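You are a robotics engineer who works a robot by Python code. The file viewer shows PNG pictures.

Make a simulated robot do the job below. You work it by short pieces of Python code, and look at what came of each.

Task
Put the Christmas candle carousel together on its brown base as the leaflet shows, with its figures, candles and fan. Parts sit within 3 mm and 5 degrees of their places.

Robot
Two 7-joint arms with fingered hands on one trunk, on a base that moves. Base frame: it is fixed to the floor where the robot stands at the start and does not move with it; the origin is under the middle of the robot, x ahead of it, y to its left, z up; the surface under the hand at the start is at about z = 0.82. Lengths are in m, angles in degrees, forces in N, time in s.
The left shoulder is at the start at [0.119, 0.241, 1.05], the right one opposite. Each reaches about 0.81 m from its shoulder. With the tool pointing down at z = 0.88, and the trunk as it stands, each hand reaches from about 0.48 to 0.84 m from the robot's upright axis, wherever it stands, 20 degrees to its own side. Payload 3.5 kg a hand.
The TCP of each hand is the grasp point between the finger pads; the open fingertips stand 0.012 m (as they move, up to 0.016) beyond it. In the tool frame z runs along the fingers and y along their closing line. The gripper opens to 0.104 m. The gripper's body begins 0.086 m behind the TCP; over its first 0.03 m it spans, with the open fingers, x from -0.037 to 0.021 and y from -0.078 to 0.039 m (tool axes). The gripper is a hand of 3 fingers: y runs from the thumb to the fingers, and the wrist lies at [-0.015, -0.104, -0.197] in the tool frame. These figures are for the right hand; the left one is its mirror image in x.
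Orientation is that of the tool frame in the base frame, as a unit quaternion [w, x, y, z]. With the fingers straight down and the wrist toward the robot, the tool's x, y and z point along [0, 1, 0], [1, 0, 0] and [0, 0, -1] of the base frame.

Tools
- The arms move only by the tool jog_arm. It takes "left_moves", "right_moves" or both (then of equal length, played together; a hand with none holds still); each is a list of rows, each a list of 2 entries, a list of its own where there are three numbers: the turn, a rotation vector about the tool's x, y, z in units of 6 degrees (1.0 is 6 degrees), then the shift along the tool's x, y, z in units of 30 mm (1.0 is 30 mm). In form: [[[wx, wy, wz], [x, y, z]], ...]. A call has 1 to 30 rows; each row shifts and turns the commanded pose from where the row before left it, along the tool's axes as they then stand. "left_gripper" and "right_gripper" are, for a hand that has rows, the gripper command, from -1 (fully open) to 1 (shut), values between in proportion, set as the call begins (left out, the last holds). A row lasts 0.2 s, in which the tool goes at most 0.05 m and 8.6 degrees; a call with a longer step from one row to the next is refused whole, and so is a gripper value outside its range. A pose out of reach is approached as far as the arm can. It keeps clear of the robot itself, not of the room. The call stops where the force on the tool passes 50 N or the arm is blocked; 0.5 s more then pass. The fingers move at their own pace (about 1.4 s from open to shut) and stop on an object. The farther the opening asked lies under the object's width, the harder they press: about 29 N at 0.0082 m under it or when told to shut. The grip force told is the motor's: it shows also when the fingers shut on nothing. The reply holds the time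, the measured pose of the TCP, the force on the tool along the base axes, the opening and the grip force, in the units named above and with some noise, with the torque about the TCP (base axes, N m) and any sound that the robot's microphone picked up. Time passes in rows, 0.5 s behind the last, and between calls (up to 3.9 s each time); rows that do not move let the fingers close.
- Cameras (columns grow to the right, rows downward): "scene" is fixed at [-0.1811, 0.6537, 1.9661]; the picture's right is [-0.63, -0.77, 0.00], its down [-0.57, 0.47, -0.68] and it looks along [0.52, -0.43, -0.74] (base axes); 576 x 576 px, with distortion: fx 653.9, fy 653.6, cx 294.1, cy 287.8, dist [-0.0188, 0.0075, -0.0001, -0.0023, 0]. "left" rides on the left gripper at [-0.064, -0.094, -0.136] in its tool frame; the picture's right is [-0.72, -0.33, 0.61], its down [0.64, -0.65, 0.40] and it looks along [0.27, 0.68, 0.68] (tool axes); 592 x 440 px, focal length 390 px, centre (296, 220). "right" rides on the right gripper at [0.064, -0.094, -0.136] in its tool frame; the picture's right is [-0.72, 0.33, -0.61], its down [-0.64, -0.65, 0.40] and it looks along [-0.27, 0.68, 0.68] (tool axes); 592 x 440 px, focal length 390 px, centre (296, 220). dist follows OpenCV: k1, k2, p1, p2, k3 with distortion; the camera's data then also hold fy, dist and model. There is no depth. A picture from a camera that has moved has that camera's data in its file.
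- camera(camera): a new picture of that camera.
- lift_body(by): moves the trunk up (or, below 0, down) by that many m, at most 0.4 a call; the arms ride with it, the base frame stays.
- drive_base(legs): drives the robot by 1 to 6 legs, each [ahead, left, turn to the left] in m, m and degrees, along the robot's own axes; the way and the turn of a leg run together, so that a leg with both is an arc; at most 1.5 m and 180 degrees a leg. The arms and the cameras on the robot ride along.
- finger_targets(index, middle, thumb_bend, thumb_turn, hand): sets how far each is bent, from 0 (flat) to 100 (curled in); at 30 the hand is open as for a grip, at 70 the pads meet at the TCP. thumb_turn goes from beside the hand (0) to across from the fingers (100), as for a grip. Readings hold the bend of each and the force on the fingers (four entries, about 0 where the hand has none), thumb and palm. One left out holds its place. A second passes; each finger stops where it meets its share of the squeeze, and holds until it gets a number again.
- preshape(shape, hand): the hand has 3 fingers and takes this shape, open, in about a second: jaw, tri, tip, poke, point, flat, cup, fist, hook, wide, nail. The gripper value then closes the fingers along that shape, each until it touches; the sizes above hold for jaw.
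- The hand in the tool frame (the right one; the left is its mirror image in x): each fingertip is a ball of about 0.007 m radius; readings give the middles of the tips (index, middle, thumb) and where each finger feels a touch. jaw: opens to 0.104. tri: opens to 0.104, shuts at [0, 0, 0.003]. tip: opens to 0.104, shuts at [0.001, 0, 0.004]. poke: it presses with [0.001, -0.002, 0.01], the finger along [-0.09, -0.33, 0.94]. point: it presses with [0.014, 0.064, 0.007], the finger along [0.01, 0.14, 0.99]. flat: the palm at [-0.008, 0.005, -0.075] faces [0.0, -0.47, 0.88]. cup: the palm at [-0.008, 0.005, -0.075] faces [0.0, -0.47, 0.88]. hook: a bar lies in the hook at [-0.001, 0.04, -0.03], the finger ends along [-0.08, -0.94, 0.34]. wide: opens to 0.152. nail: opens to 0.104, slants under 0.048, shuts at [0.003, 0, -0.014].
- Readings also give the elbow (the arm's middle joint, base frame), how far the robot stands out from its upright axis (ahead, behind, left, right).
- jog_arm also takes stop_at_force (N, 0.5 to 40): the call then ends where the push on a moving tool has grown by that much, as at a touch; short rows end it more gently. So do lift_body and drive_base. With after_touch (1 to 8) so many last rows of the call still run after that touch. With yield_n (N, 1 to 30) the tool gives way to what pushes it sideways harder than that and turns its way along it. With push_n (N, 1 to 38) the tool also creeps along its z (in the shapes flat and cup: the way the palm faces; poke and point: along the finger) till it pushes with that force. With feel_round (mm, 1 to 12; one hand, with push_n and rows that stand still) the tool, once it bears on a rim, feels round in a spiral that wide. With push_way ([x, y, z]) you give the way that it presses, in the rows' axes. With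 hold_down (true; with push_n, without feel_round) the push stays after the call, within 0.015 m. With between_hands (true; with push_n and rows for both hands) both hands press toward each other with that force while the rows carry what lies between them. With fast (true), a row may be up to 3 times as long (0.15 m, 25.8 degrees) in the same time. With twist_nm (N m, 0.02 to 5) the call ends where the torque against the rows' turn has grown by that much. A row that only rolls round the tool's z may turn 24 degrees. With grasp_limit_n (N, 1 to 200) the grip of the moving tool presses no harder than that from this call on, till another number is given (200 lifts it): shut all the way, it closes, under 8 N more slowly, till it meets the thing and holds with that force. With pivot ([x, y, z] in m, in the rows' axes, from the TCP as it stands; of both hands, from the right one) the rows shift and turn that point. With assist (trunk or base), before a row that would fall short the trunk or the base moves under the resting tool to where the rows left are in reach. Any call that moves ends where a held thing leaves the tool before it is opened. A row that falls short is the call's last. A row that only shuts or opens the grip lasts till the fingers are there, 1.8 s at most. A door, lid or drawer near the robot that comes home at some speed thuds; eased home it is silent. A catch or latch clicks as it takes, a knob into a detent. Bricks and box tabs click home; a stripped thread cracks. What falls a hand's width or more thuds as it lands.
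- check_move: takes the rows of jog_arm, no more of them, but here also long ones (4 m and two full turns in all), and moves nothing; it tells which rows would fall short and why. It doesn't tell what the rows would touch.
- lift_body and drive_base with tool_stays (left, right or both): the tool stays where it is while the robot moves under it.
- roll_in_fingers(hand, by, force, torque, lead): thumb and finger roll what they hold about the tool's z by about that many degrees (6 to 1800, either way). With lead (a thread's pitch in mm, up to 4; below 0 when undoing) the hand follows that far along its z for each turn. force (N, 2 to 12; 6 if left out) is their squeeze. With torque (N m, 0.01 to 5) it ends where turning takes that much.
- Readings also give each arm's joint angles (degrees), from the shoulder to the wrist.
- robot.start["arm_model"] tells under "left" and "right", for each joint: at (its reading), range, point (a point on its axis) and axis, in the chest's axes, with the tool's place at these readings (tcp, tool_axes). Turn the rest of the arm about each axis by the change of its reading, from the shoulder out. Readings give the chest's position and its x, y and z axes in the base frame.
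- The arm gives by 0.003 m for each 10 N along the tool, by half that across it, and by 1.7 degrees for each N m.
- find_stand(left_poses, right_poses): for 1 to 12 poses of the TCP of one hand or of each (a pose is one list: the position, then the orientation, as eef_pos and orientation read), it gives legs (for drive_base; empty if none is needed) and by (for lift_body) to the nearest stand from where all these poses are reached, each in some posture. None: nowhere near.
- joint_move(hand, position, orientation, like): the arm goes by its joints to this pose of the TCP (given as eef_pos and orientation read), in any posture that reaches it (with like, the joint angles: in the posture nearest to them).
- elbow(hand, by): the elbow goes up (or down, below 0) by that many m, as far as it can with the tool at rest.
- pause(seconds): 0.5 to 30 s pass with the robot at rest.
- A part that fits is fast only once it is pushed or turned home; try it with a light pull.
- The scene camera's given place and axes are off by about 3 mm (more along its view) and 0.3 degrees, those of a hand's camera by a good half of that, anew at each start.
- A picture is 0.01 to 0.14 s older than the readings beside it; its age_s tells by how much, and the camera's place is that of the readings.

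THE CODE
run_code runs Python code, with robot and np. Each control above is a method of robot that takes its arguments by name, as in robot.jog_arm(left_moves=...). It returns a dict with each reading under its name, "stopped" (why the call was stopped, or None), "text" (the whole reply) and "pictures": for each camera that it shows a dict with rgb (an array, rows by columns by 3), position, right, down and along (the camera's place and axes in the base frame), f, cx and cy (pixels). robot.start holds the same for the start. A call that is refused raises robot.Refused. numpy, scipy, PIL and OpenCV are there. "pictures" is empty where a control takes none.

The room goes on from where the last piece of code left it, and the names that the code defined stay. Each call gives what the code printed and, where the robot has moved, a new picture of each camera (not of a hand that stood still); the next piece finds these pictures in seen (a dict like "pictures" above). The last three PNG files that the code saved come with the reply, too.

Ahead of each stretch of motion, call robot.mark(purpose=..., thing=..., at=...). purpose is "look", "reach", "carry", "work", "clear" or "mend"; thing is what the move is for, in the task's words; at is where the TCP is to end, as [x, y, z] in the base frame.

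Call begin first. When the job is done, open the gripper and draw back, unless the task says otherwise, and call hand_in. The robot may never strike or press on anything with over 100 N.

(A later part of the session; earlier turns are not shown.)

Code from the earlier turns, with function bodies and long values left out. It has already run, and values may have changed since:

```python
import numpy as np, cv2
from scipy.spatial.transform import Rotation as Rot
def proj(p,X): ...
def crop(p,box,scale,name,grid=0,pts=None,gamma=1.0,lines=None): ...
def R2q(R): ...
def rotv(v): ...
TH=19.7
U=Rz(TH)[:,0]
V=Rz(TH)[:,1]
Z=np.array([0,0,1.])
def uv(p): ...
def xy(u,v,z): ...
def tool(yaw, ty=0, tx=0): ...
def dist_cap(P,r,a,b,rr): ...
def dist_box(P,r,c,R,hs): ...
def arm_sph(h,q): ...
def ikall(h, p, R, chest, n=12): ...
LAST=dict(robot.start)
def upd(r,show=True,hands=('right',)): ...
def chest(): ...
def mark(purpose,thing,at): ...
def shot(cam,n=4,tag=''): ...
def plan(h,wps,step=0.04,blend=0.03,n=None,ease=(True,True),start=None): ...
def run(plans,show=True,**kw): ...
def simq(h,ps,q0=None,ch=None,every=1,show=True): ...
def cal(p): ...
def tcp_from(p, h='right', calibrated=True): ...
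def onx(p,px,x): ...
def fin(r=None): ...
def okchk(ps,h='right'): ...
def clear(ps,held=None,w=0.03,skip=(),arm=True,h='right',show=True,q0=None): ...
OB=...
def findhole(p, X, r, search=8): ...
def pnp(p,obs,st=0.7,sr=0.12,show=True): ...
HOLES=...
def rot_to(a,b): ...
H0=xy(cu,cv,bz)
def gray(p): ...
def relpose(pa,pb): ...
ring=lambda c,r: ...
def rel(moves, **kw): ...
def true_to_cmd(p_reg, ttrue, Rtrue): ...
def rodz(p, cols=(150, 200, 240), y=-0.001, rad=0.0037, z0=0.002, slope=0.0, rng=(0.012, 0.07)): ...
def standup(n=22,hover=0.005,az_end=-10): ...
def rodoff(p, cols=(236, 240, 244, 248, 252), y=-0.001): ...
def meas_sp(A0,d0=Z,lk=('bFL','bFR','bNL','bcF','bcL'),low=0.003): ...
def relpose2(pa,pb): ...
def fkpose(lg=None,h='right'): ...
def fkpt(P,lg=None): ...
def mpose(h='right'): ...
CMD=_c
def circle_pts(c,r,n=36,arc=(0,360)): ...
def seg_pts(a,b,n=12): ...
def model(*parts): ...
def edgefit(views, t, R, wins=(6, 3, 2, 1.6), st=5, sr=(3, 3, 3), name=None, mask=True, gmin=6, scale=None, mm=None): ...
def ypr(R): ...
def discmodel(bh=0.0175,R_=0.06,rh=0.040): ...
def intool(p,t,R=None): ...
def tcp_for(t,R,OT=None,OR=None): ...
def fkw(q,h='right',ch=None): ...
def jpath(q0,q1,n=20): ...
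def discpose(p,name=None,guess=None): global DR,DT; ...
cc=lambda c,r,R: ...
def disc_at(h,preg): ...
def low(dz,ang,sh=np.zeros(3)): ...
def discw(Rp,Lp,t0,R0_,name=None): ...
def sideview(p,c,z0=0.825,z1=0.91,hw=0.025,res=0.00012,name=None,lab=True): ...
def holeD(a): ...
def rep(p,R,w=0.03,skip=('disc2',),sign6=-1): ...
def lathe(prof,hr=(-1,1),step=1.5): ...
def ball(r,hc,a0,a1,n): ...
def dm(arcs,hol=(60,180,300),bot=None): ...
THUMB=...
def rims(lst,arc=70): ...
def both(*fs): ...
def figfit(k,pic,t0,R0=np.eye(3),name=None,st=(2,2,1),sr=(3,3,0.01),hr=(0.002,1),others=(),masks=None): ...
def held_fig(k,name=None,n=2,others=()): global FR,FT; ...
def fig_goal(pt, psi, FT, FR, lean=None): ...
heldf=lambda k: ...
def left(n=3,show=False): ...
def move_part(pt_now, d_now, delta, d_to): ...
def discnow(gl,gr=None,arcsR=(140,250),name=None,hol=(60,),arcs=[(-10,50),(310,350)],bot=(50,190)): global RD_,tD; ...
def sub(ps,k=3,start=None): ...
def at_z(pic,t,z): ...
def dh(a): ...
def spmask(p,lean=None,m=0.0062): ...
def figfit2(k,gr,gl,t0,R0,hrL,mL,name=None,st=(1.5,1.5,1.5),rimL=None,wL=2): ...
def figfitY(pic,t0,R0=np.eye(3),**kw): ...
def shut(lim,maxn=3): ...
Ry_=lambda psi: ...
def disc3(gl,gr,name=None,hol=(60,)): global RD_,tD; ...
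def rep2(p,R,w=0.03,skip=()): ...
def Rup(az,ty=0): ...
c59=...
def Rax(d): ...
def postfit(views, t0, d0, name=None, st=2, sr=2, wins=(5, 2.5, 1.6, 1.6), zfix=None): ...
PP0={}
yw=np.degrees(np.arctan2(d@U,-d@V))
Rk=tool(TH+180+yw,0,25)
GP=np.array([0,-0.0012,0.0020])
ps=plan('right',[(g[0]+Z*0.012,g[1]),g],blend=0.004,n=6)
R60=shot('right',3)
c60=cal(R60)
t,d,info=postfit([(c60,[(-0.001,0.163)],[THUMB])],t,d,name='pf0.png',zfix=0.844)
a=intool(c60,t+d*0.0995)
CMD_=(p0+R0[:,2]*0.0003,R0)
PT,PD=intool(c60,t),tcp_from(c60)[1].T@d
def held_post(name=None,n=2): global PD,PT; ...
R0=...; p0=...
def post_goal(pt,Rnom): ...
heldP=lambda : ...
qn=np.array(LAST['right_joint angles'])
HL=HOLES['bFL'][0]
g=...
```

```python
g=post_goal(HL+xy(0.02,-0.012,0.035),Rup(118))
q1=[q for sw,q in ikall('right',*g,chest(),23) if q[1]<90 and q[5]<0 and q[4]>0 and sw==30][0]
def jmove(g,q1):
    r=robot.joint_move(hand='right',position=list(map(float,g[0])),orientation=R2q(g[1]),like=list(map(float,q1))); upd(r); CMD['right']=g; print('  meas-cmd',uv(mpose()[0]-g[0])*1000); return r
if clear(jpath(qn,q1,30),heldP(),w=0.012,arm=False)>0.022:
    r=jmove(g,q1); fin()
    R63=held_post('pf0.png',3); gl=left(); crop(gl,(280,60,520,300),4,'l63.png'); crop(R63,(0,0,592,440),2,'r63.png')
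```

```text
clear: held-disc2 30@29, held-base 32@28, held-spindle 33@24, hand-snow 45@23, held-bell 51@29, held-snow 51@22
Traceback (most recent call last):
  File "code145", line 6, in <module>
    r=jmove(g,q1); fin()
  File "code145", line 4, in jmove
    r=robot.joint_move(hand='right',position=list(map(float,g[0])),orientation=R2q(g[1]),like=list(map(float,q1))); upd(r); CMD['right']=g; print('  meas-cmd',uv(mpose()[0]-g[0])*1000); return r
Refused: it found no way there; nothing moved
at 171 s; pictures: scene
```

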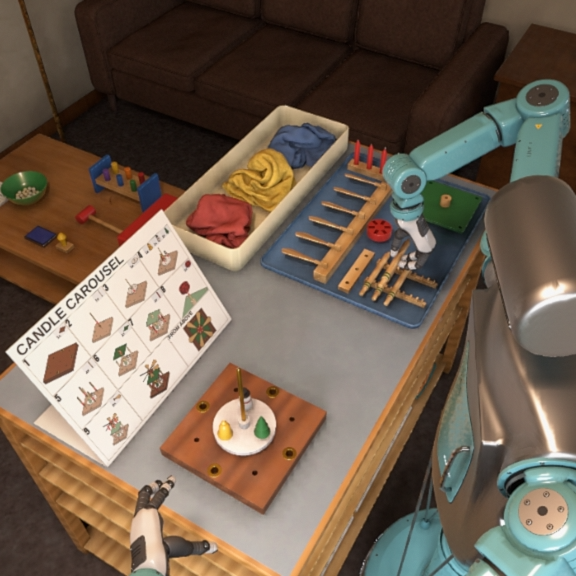

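```python
def jplan(q0,q1,g,step=0.045,start=None,tail=()):
    pj=jpath(q0,q1,80); st=start or CMD['right']; e0=st[0]-pj[0][0]; e1=g[0]-pj[-1][0]; r0=Rot.from_matrix(st[1]@pj[0][1].T).as_rotvec(); r1=Rot.from_matrix(g[1]@pj[-1][1].T).as_rotvec()
    W=[(p+e0*(1-s)+e1*s,rotv(r0*(1-s)+r1*s)@R) for (p,R),s in zip(pj,np.linspace(0,1,80))]
    return plan('right',W[1:]+list(tail),step=step,blend=0.02,start=st)
ps=jplan(qn,q1,g,0.048); print(len(ps)); qq=simq('right',ps,every=3); print(okchk(ps)); clear(sub(ps),heldP(),w=0.012)
```

```text
27
0 [ 0.381 -0.3    0.962] [  51.  110.  -61.  134.  101.  -76. -131.] err 0.000 self 0.172 elbow [ 0.2  -0.47  1.28]
3 [ 0.439 -0.237  0.945] [  51.   96.  -58.  124.  102.  -71. -111.] err 0.000 self 0.179 elbow [ 0.25 -0.46  1.23]
6 [ 0.48  -0.163  0.934] [ 53.  83. -56. 114. 105. -65. -91.] err 0.000 self 0.177 elbow [ 0.3  -0.44  1.19]
9 [ 0.505 -0.087  0.932] [ 54.  72. -56. 105. 108. -58. -74.] err 0.000 self 0.170 elbow [ 0.33 -0.41  1.15]
12 [ 0.52  -0.016  0.937] [ 54.  63. -55.  97. 114. -52. -59.] err 0.000 self 0.161 elbow [ 0.35 -0.37  1.12]
15 [0.53  0.049 0.948] [ 54.  54. -55.  89. 120. -45. -46.] err 0.000 self 0.150 elbow [ 0.36 -0.34  1.09]
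18 [0.538 0.107 0.962] [ 53.  45. -54.  82. 128. -40. -34.] err 0.000 self 0.138 elbow [ 0.37 -0.3   1.07]
21 [0.544 0.158 0.975] [ 51.  37. -53.  75. 136. -35. -23.] err 0.000 self 0.124 elbow [ 0.37 -0.26  1.05]
24 [0.55  0.202 0.983] [ 50.  29. -52.  68. 144. -31. -13.] err 0.000 self 0.109 elbow [ 0.37 -0.22  1.03]
26 [0.551 0.216 0.984] [ 49.  26. -51.  66. 146. -30. -10.] err 0.000 self 0.103 elbow [ 0.36 -0.21  1.02]
True
clear: held-disc2 30@80, held-base 32@73, held-spindle 33@61, hand-snow 45@59, held-bell 51@80, held-snow 51@54
at 171 s; pictures: scene
```

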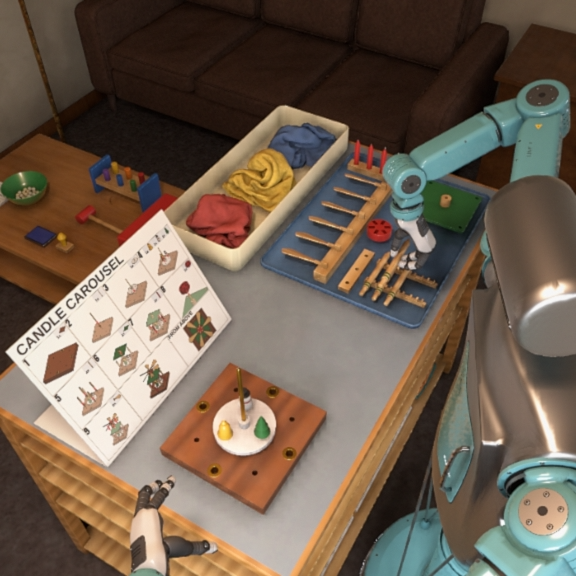

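```python
fin_=[post_goal(HL+Z*0.003,Rup(118)),post_goal(HL-Z*0.022,Rup(118))]
simq('right',fin_,q0=qq[-1])
if okchk(ps+fin_):
    r=run({'right':ps+[ps[-1]]}); fin()
    R63=held_post('pf0.png',3); gl=left(); crop(gl,(280,60,520,300),4,'l63.png'); crop(R63,(0,0,592,440),2,'r63.png')
```

```text
0 [0.531 0.228 0.952] [ 45.  22. -50.  64. 146. -30. -15.] err 0.000 self 0.093 elbow [ 0.35 -0.2   1.  ]
1 [0.531 0.228 0.927] [ 44.  19. -48.  58. 147. -35. -20.] err 0.000 self 0.086 elbow [ 0.34 -0.18  1.  ]
t=177.0 stopped=None
  right uv [0.5504 0.2178 0.9829] F [-0.5, 0.5, -0.5] M [0.02, 0.01, 0.02] w 0.0077 gf 4.9 q [47.3, 24.2, -46.5, 66.5, 138.7, -31.8, -5.9]
  >> right joints allow a turn about the tool's z of: [100.0, -40.0]
   right n 28 meas-cmd mm [-0.6  1.  -1.2] deg [-0.2  -0.29 -0.05]
  tips [[0.0069, 0.0106, 0.0032], [-0.0112, 0.011, 0.0042], [0.0009, -0.0142, 0.0027]] ff [4.0, 1.7, 0.0, 0.0, 5.7, 0.0] bend [67.0, 67.0, 67.0, 100.0] touch [[0.0069, 0.0058, 0.0038], [-0.0112, 0.0058, 0.0037], [0.0022, -0.0076, 0.0032]]
axis at x=0 (mm) [ 0.  -2.8 -0.6] tip [-99.6  -0.9   2. ] dir deg [-1.1 -1.5] 0.25 [0.08 0.28 0.08 0.19 0.06 1.56]
at 177 s; pictures: scene, right, pf0.png, l63.png, r63.png
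```

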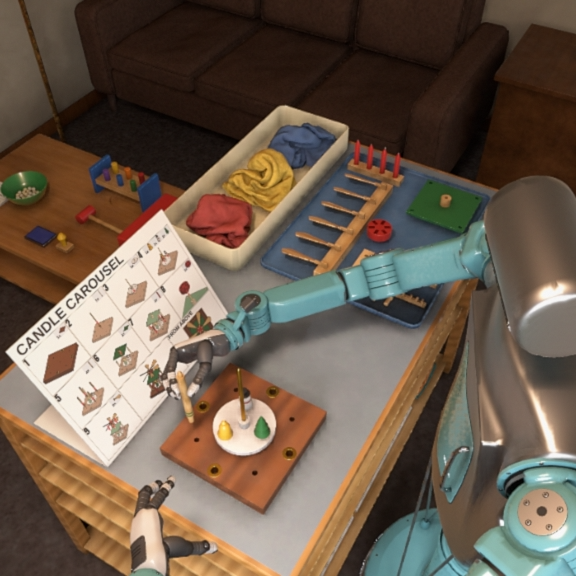

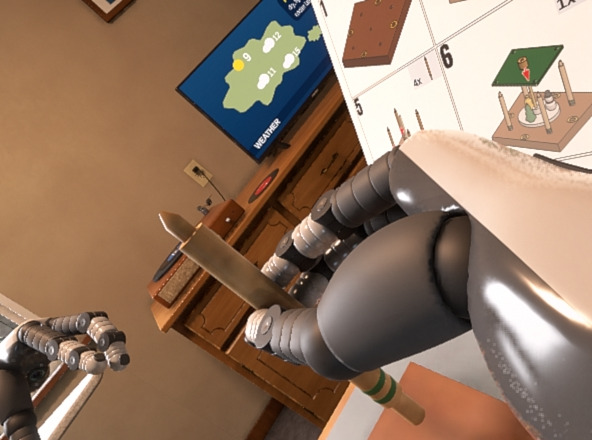

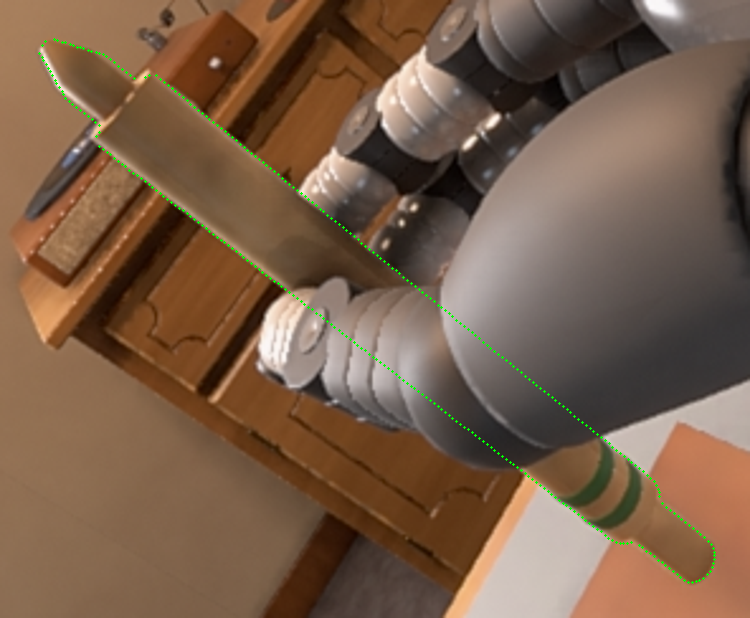

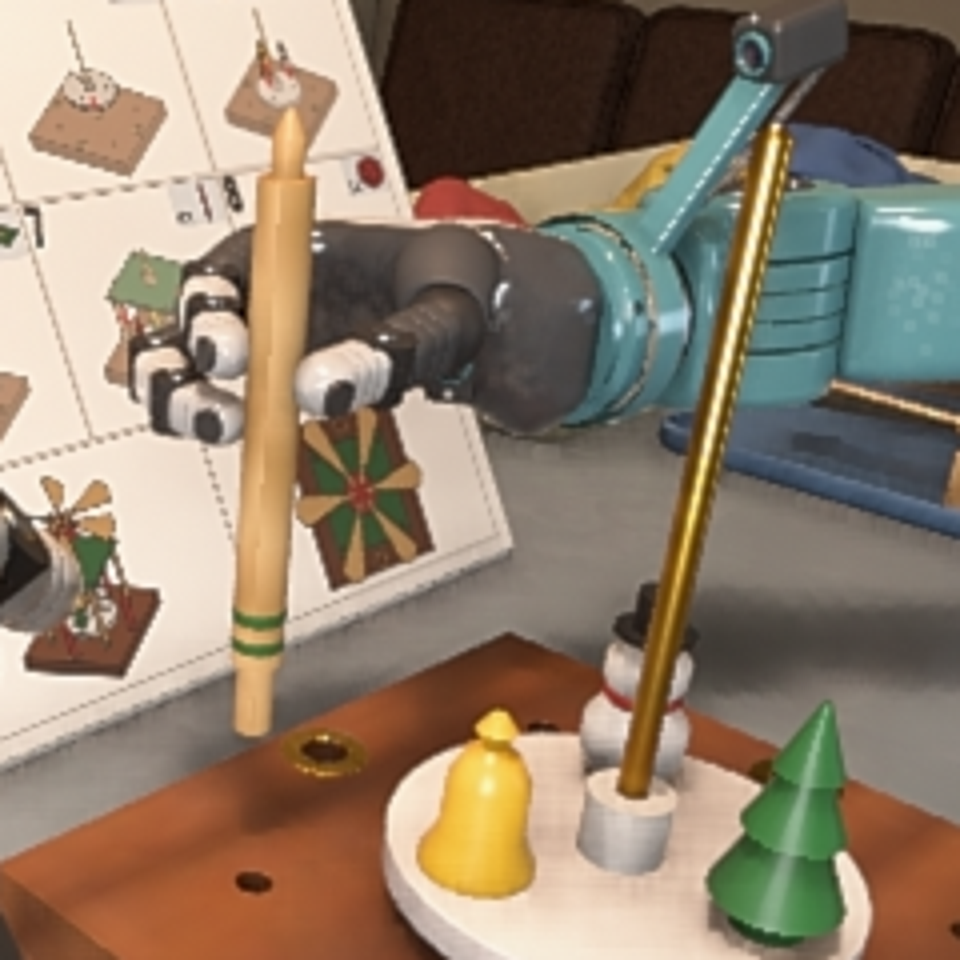

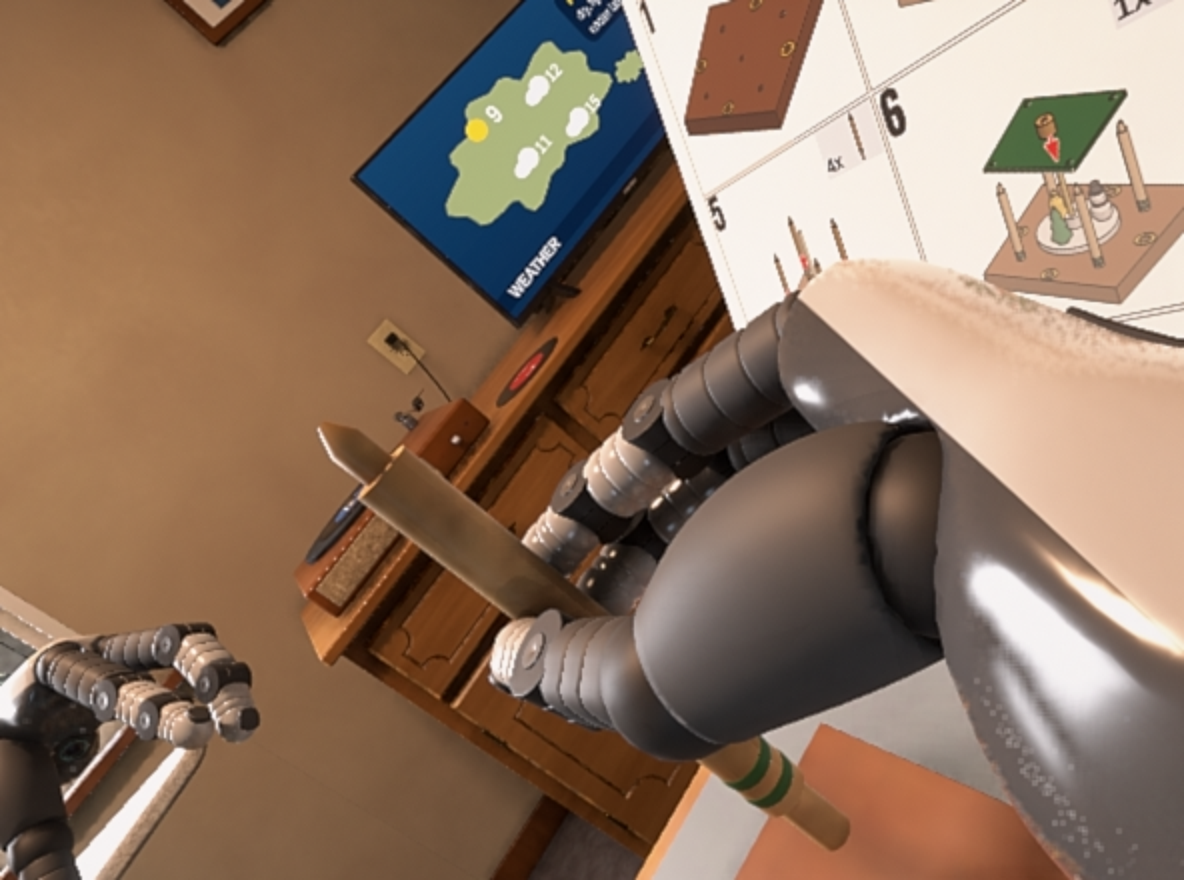

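```python
def scene(n=5,keys=('bFL','bNL','bNR','bcL','bcN','bcR','bcF','bFR'),show=False):
    P=shot('scene',n); q=cal(P); obs=[]
    for k in keys:
        X_,r_=HOLES[k]; px,e,con=findhole(q,X_,r_,1)
        if con>0.3 and e<0.35 and np.abs(px-proj(q,X_)[0]).max()<1.0: obs.append((X_,px,0.15 if r_<0.006 else 0.25))
    return pnp(q,obs,st=1.0,sr=0.03,show=show) if obs else q
gs=scene(show=True)
c63=cal(R63); tt,Rt=tcp_from(c63)
def lmask_hand(p,pt,r=0.019):
    # hide the stretch of the rod that the fingers cover
    c=proj(p,pt)[0]; s=r*p['f']/((pt-p['position'])@p['along']); return np.array([c+s*np.array(a) for a in ((-1.5,-1.1),(1.5,-1.1),(1.5,1.1),(-1.5,1.1))])
tcp=mpose()[0]
for nm,vs in (('R+L',[(c63,[(-0.001,0.163)],[THUMB]),(gl,[(-0.001,0.163)],[lmask_hand(gl,tcp)])]),('L+S',[(gl,[(-0.001,0.163)],[lmask_hand(gl,tcp)]),(gs,[(-0.001,0.163)],[lmask_hand(gs,tcp)])])):
    t,d,info=postfit(vs,tt+Rt@PT,Rt@PD,name='pf_%s.png'%nm[0],st=3,sr=2,wins=(3,2,1.6)); print(nm,uv(t-HL)*1000,np.degrees(uv(d)[:2]),info)
    print('   in tool',(intool(c63,t)*1000).round(1),np.degrees(Rt.T@d)[1:].round(1))
print(uv(tt-mpose()[0])*1000)
cor=H0+U*0.117+V*0.117; crop(c63,(360,340,460,440),8,'r63.png',pts=proj(c63,np.array([cor,HL])))
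```

```text
pnp scene 8 [ 0.06 -0.01 -0.15  0.   -0.   -0.01] res [0.1 0.1 0.1 0.1 0.1 0.4 0.1 0.1]
R+L [ 17.2394 -12.9586  35.2404] [0.8191 0.6755] {'med': 0.26, 'n': [247, 148], 'sd': array([0.03, 0.05, 0.07, 0.06, 0.03, 1.58])}
   in tool [-99.9  -0.7   2.2] [-0.1  0.2]
L+S [ 18.7571 -14.6053  34.0059] [1.0985 0.3958] {'med': 0.16, 'n': [149, 34], 'sd': array([0.56, 0.3 , 0.35, 0.16, 0.29, 1.83])}
   in tool [-101.1   -0.2   -0. ] [ 0.  -0.2]
[-0.3996 -0.5025  1.3752]
at 177 s; pictures: pf_R.png, pf_L.png, r63.png
```

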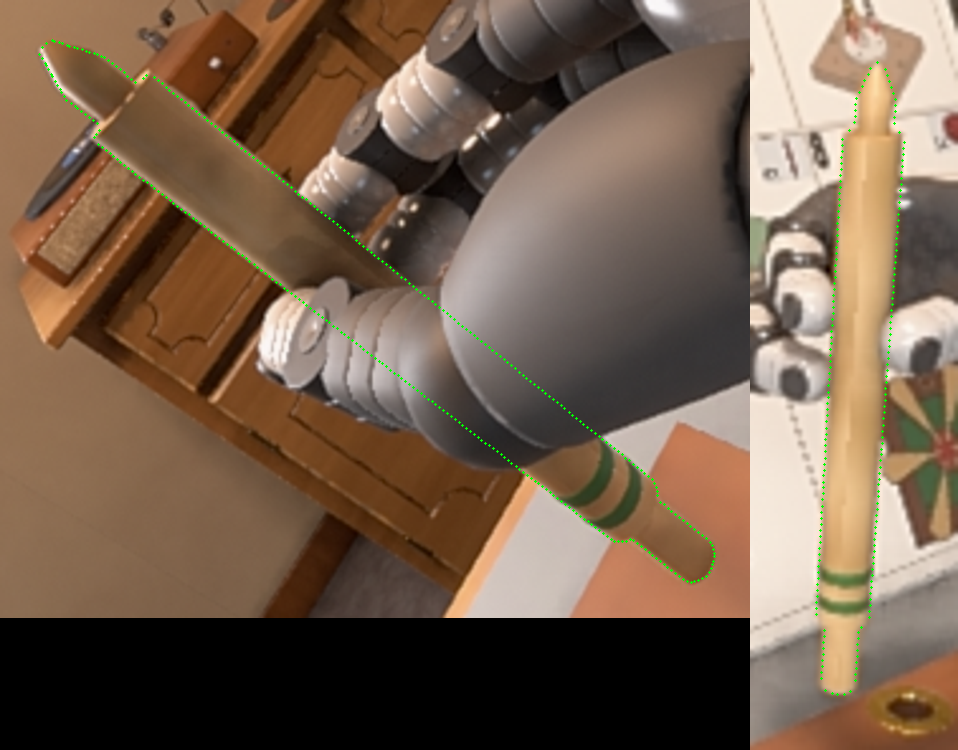

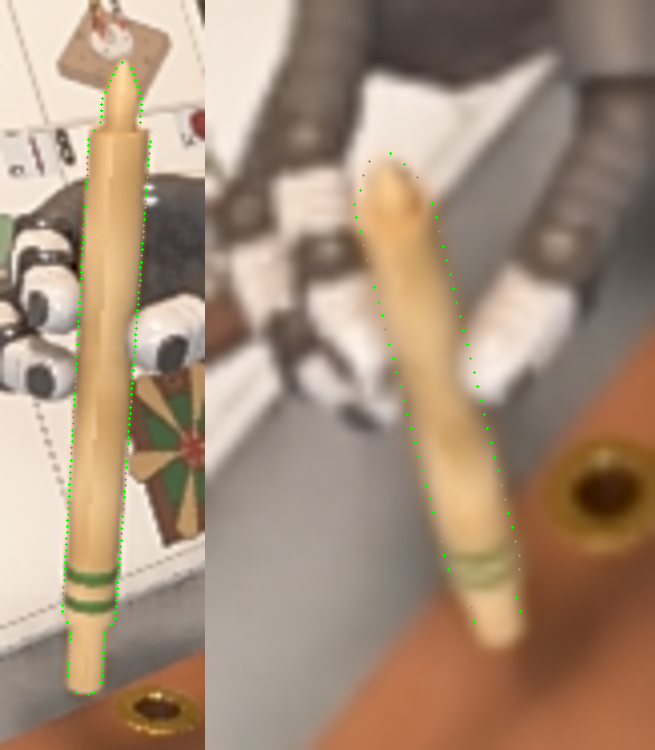

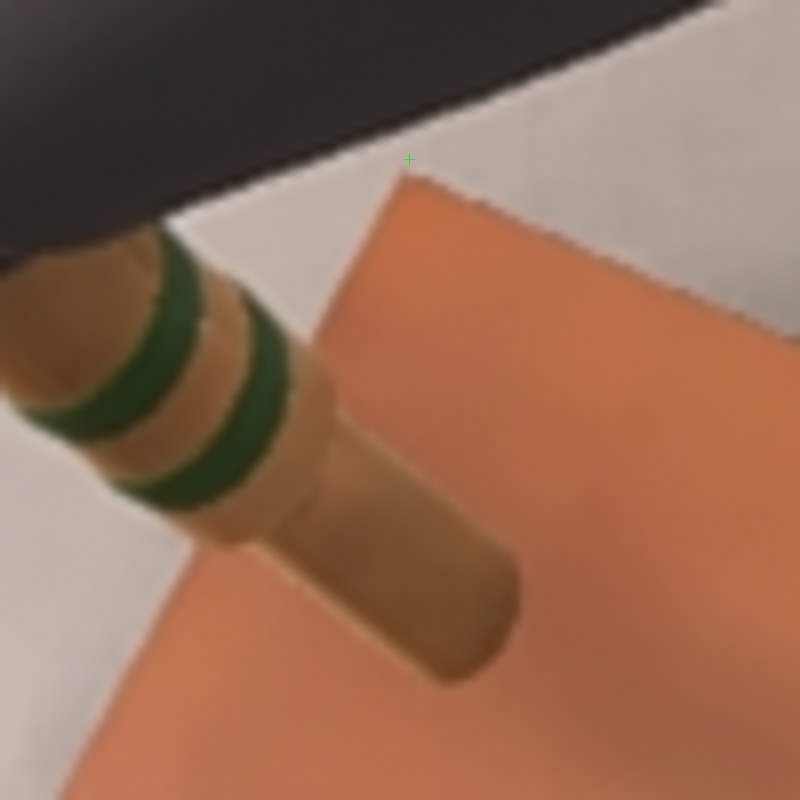

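```python
tip=HL+xy(0.018,-0.0138,0.0346); d=Z+np.radians(1)*xy(0.95,0.55,0); d/=np.linalg.norm(d)
g=move_part(tip,d,HL+Z*0.0065-tip,Z)
ps=plan('right',[(g[0]+Z*0.008,g[1]),g],blend=0.008,n=5)
r=run({'right':ps+[ps[-1]]*2}); fin()
PT=np.array([-0.1003,-0.0005,0.0015]); PD=np.array([1,0,0.])
R64=shot('right',3); gl=left(); c64=cal(R64)
crop(c64,(360,340,470,440),8,'r63.png',pts=proj(c64,np.array([cor,HL]))); sideview(gl,HL,0.84,0.885,res=0.00006,name='sv.png')
```

```text
t=178.4 stopped=None
  right uv [0.5305 0.2297 0.9549] F [-0.3, 0.6, 1.0] M [0.01, 0.0, 0.02] w 0.0075 gf 5.0 q [43.2, 20.6, -44.2, 65.3, 138.0, -31.8, -11.3]
  >> right joints allow a turn about the tool's z of: [100.0, -30.0]
   right n 7 meas-cmd mm [-0.9 -0.   0. ] deg [-0.16  0.04 -0.09]
  tips [[0.0069, 0.0106, 0.0032], [-0.0112, 0.011, 0.0042], [0.0007, -0.0144, 0.003]] ff [3.6, 2.0, 0.1, 0.1, 5.6, 0.1] bend [67.0, 67.0, 67.0, 100.0] touch [[0.0073, 0.0063, 0.0038], [-0.0113, 0.0061, 0.0035], [-0.0004, -0.0081, 0.0028]]
at 178 s; pictures: scene, right, r63.png, sv.png
```

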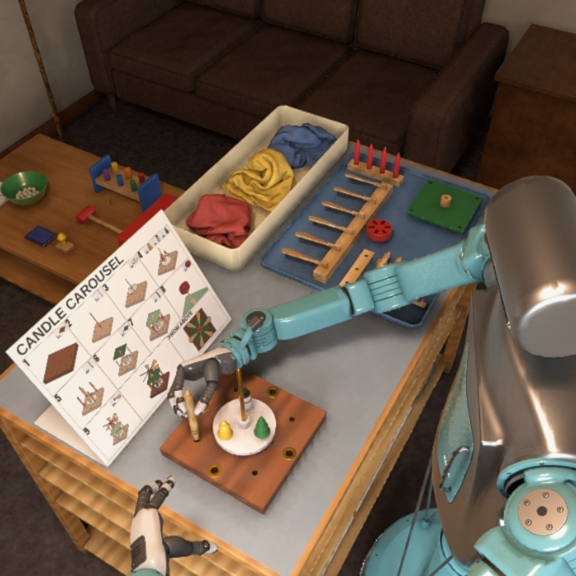

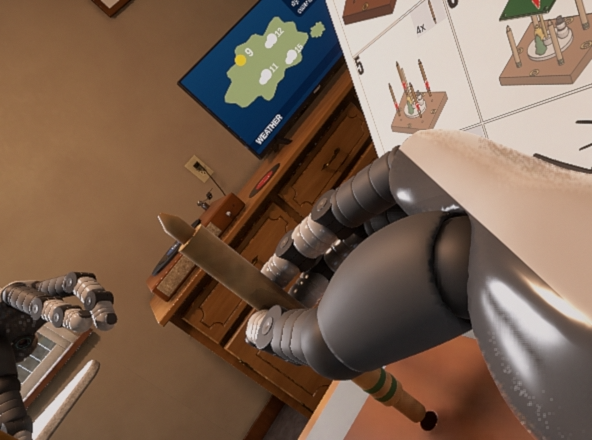

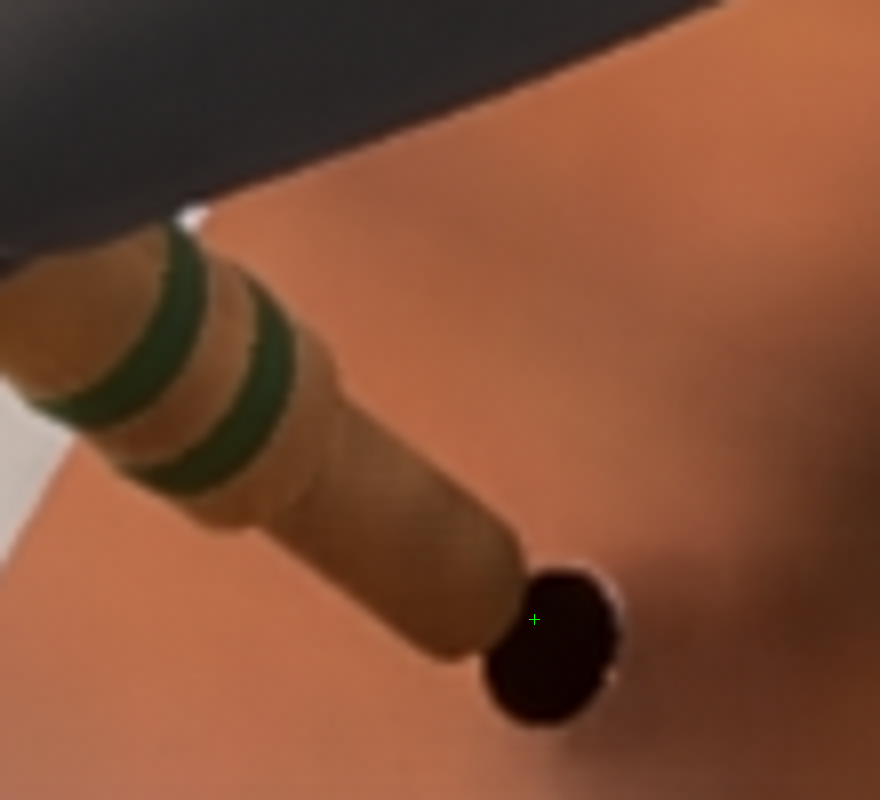

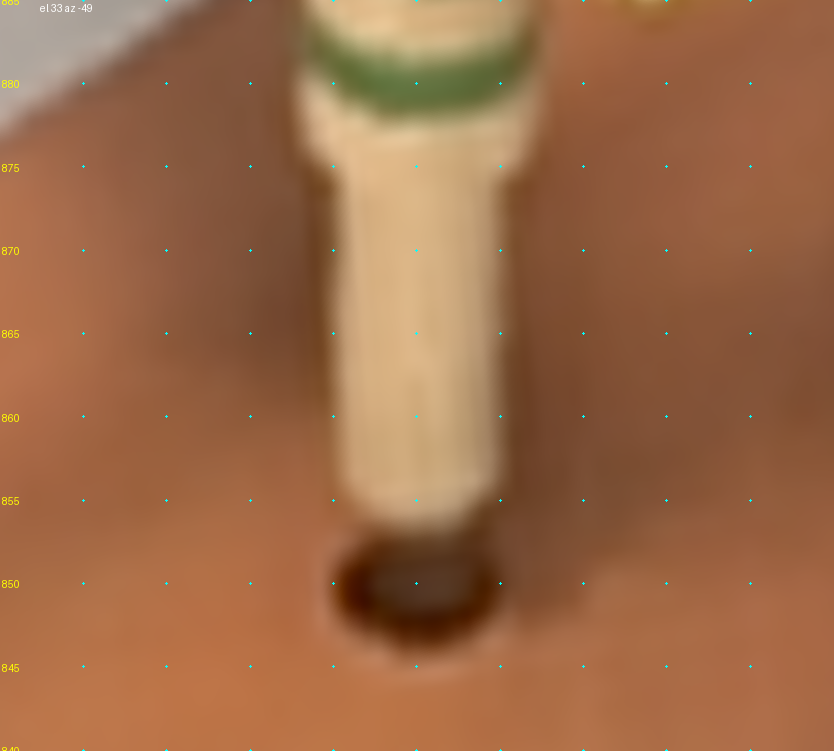

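```python
def reg_hole(P,key,extra=(),search=6,arc=None):
    c=cal(P); X_,r_=HOLES[key]; px,e,con=findhole(c,X_,r_,search)
    obs=[(X_,px,0.15)]
    for k in extra:
        p2,e2,c2=findhole(c,*HOLES[k],search)
        if c2>0.35 and e2<0.35: obs.append((HOLES[k][0],p2,0.4))
    print('   hole px',px.round(1),round(e,2),round(con,2),end=''); return pnp(c,obs,st=1.0,sr=0.08)
def post_vs(gr,gl,key,name='pf0.png',hrL=[(-0.001,0.163)],mL=()):
    global PT,PD
    tt,Rt=tcp_from(gr); tcp=mpose()[0]
    t,d,info=postfit([(gr,[(-0.001,0.163)],[THUMB]),(gl,hrL,[lmask_hand(gl,tcp)]+list(mL))],tt+Rt@PT,Rt@PD,name=name,st=3,sr=2,wins=(4,2,1.6))
    PT,PD=intool(gr,t),Rt.T@d
    print('tip-hole',(uv(t-HOLES[key][0])*1000).round(2),'lean',np.degrees(uv(d)[:2]).round(2),'in tool',(PT*1000).round(1),np.degrees(PD[1:]).round(1),info['med']); return t,d
g64=reg_hole(R64,'bFL'); t,d=post_vs(g64,gl,'bFL')
crop(g64,(380,370,460,440),10,'r63.png',lines=[proj(g64,cc(HL,0.005,np.eye(3))),proj(g64,cc(t+d*0.001,0.00455,Rax(d)))])
```

```text
hole px [428.1 420.4] 0.08 0.78  pnp right 1 [-0.62 -1.2   0.78  0.03 -0.02 -0.  ] res [0.]
tip-hole [-0.31  0.5   6.71] lean [-0.6  -0.26] in tool [-100.5    0.7    2.3] [-0.9 -0.1] 0.37
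at 178 s; pictures: pf0.png, r63.png
```

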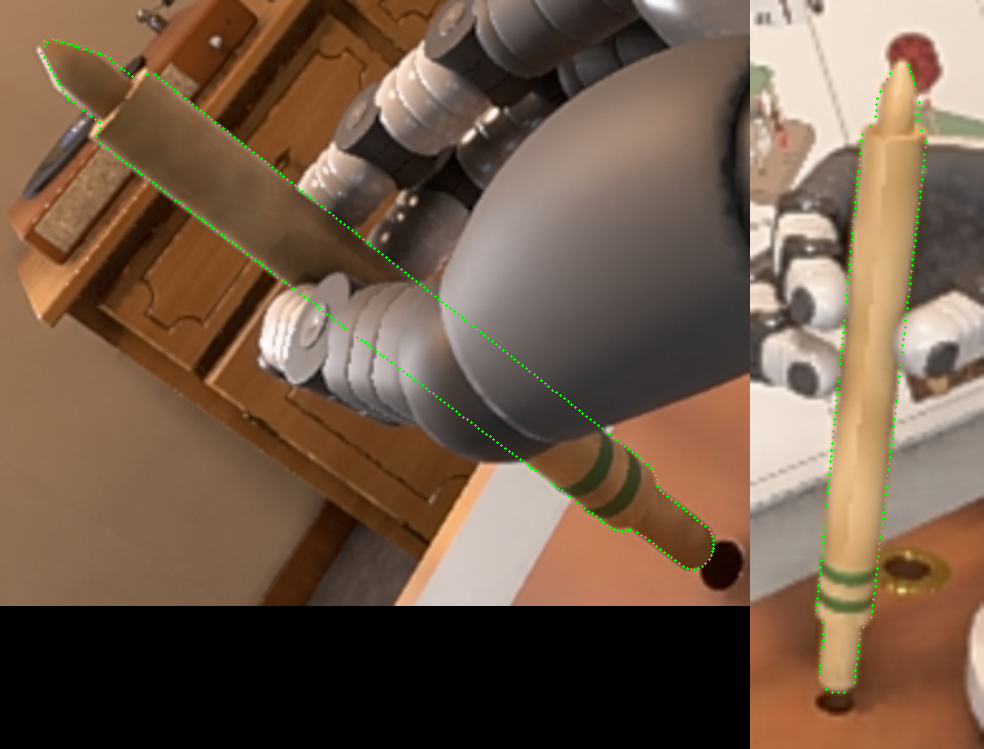

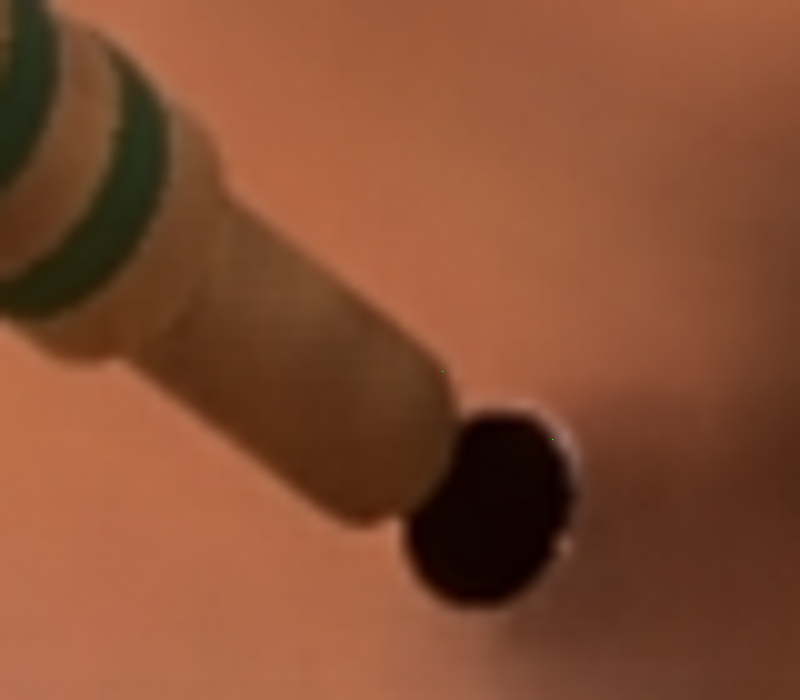

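```python
def cc(c,r,R=np.eye(3)): a_=np.linspace(0,2*np.pi,60); return c+r*(np.outer(np.cos(a_),R[:,0])+np.outer(np.sin(a_),R[:,1]))
def insert_rod(t,d,hole,depth,extra=0.001,f=2.0,gain=1.0,slow=0.0025):
    h=(t-hole)[2]; g=move_part(t,d,(hole+Z*h-t)*gain,Z)
    zs=[]; z=h
    while z>-depth-extra+1e-6:
        s=0.001 if -slow<z<0.0026 else (min(0.0025,z-0.002) if z>0 else (0.0045 if z>-depth+0.006 else 0.0012)); z=max(z-max(s,0.001),-depth-extra); zs.append(z)
    r=run({'right':[(g[0]+Z*(z-h),g[1]) for z in zs]},stop_at_force=f); fin(); return r
z0=mpose()[0][2]
r=insert_rod(t,d,HL,0.0215); print('went',(z0-mpose()[0][2])*1000)
gl=left(); sideview(gl,HL,0.84,0.885,res=0.00006,name='sv.png')
```

```text
t=181.7 stopped=None
  right uv [0.5312 0.2291 0.9269] F [0.7, 0.0, 0.9] M [0.01, 0.02, 0.0] w 0.0075 gf 4.5 q [42.2, 16.9, -41.3, 57.6, 138.3, -36.5, -16.6]
  >> right joints allow a turn about the tool's z of: [90.0, -20.0]
   right n 15 meas-cmd mm [-0.5 -0.3  0.4] deg [-0.13 -0.21 -0.13]
  tips [[0.0069, 0.0106, 0.0032], [-0.0112, 0.011, 0.0042], [0.0007, -0.0144, 0.003]] ff [3.7, 2.1, 0.0, 0.1, 5.6, 0.0] bend [67.0, 67.0, 67.0, 100.0] touch [[0.0071, 0.0054, 0.0042], [-0.0106, 0.0057, 0.0044], [0.0, -0.0077, 0.0029]]
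went 28.832123377359853
at 182 s; pictures: scene, right, sv.png
```

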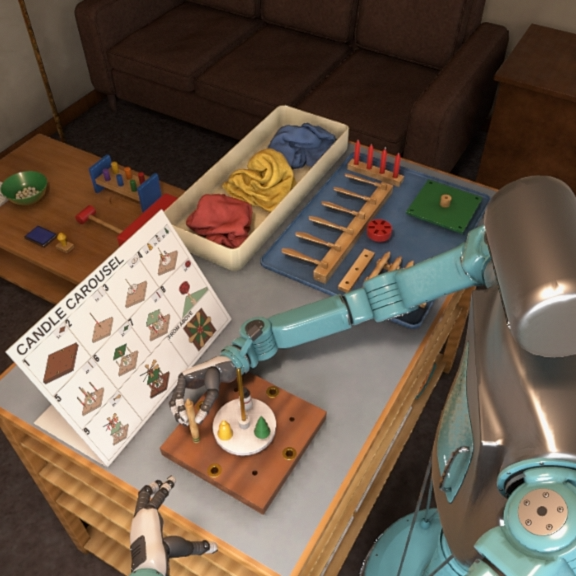

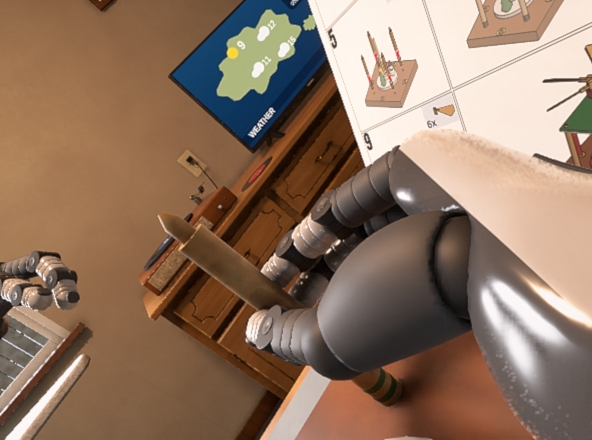

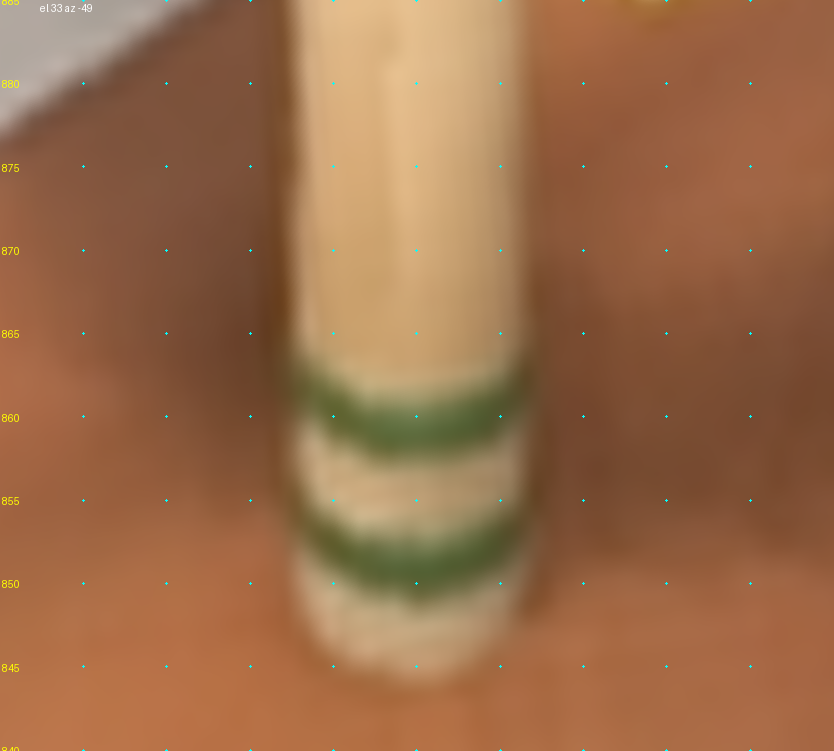

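```python
mark('work','post',CMD['right'][0])
z0=mpose()[0][2]; pS=CMD['right']
r=rel([(0,0,-z) for z in (0.3,0.8,1.6,2.4,3.2,4,4.8,5.6,6.4,7.2,8)],stop_at_force=14,right_gripper=1,grasp_limit_n=13); fin(); print('went',(z0-mpose()[0][2])*1000)
R65=held_post('pf0.png'); gl=left(); sideview(gl,HL,0.84,0.885,res=0.00006,name='sv.png')
```

```text
t=184.1 stopped=None
  right uv [0.5319 0.2311 0.923 ] F [-0.2, -0.4, 10.7] M [0.03, 0.05, 0.04] w 0.0082 gf 13.3 q [42.2, 15.8, -40.3, 55.5, 138.6, -38.0, -18.1]
  >> right joints allow a turn about the tool's z of: [90.0, -20.0]
   right n 11 meas-cmd mm [-0.6  1.2  4.3] deg [ 0.37 -0.09  0.01]
  tips [[0.0069, 0.01, 0.004], [-0.0115, 0.0108, 0.0021], [0.0013, -0.0129, 0.0028]] ff [8.8, 4.7, 0.0, 0.1, 14.0, 0.0] bend [67.0, 68.0, 66.0, 100.0] touch [[0.0067, 0.0057, 0.0042], [-0.011, 0.0056, 0.0033], [0.0021, -0.008, 0.0031]]
went 4.0389834475598185
axis at x=0 (mm) [ 0.  -2.4 -0.7] tip [-98.1   1.1   4.2] dir deg [-2.1 -2.9] 0.2 [0.06 0.23 0.08 0.22 0.07 1.42]
at 184 s; pictures: scene, pf0.png, sv.png
```

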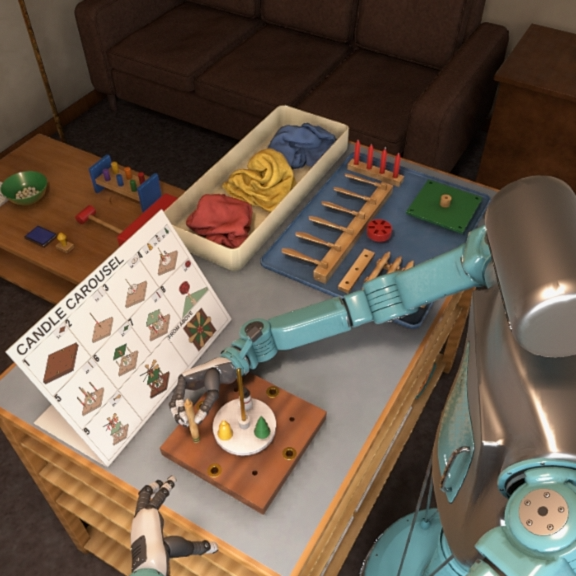

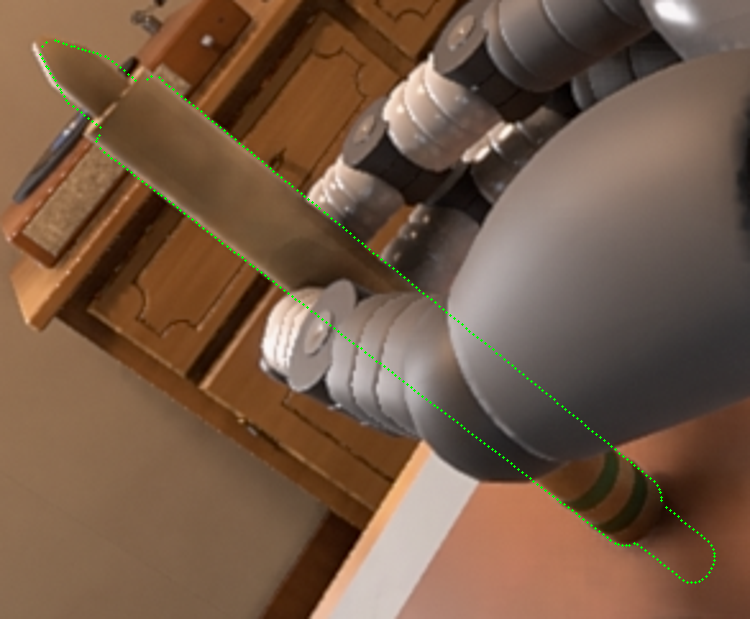

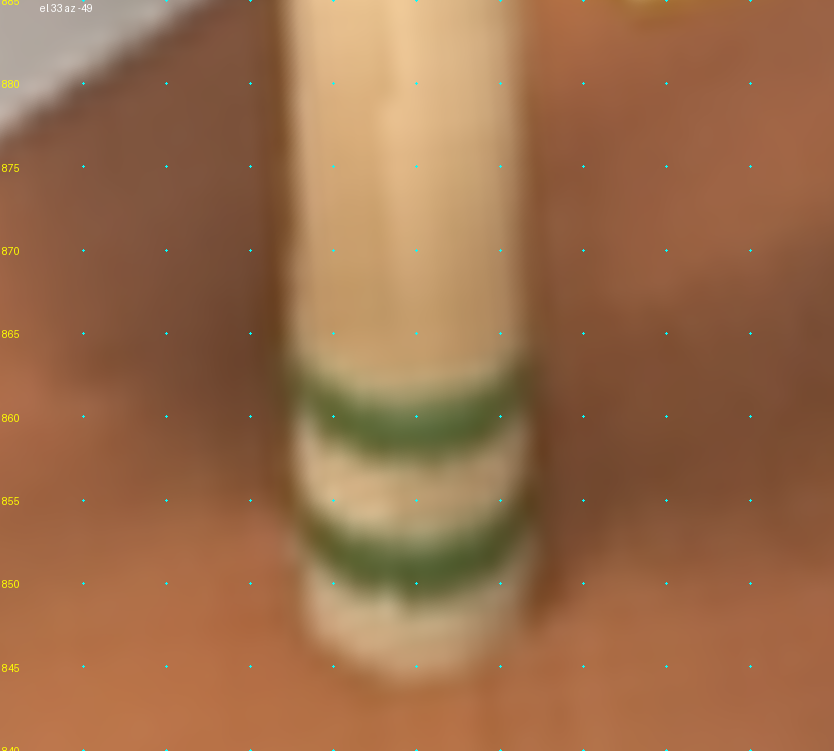

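```python
r=rel([(0,-0.3,2),(0.2,-0.6,4),(0.3,-0.8,5.3),(0.3,-0.8,6.5),(0.3,-0.8,6.5),(0.3,-0.8,6.5)]); fin(); print(r.get('right_mean force'))
gl=left(); sideview(gl,HL,0.84,0.885,res=0.00006,name='sv.png')
```

```text
t=185.3 stopped=None
  right uv [0.533  0.2288 0.9256] F [-0.5, 0.4, 1.8] M [-0.03, 0.05, 0.05] w 0.007 gf 13.1 q [42.1, 16.7, -40.9, 57.1, 138.0, -36.9, -16.6]
  >> right joints allow a turn about the tool's z of: [90.0, -20.0]
   right n 6 meas-cmd mm [-0.2  0.4 -0.4] deg [-0.17 -0.05 -0.09]
  tips [[0.0069, 0.01, 0.004], [-0.0102, 0.0106, 0.0042], [0.0009, -0.0124, 0.0034]] ff [8.7, 4.4, 0.0, 0.0, 13.4, 0.0] bend [67.0, 67.0, 66.0, 100.0] touch [[0.0071, 0.0056, 0.0045], [-0.0106, 0.0058, 0.0032], [0.0013, -0.0078, 0.0032]]
[-0.87, 0.08, 2.21]
at 185 s; pictures: scene, sv.png
```

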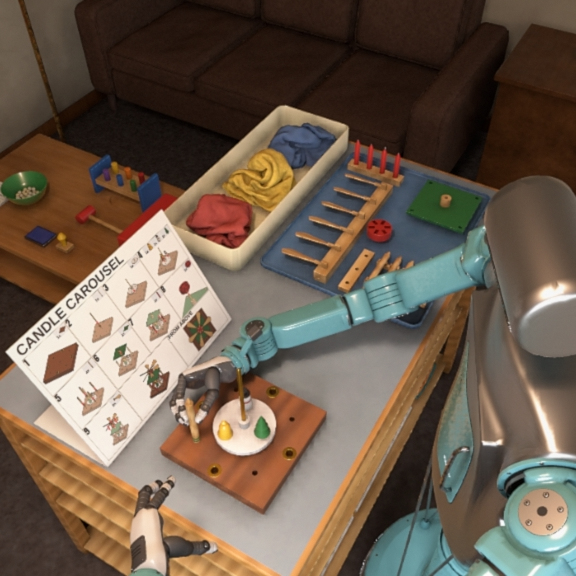

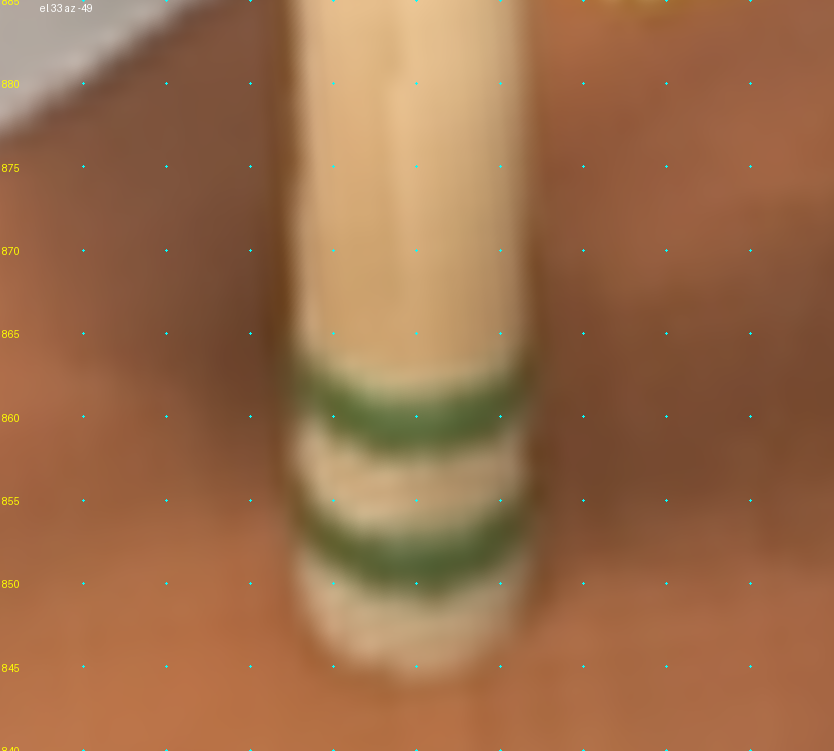

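```python
r=rel([(-0.2,0,1.2),(-0.3,0,2.5),(-0.3,0,2.5),(-0.3,0,2.5)]); fin(); print(r.get('right_mean force'))
gl=left(); sideview(gl,HL,0.84,0.885,res=0.00006,name='sv.png')
```

```text
t=186.2 stopped=None
  right uv [0.5312 0.2285 0.927 ] F [-0.5, -0.6, -0.8] M [-0.04, -0.03, 0.03] w 0.0073 gf 13.9 q [42.1, 17.0, -41.1, 57.9, 137.8, -36.5, -16.0]
  >> right joints allow a turn about the tool's z of: [100.0, -20.0]
   right n 4 meas-cmd mm [-0.8  0.4 -0.7] deg [-0.17  0.03 -0.05]
  tips [[0.0069, 0.01, 0.004], [-0.0102, 0.0106, 0.0042], [0.0009, -0.0124, 0.0034]] ff [8.8, 4.3, 0.0, 0.0, 13.7, 0.0] bend [68.0, 67.0, 66.0, 100.0] touch [[0.0074, 0.0048, 0.0036], [-0.0099, 0.0064, 0.0037], [0.0013, -0.008, 0.003]]
[-0.12, -0.26, -0.56]
at 186 s; pictures: scene, sv.png
```

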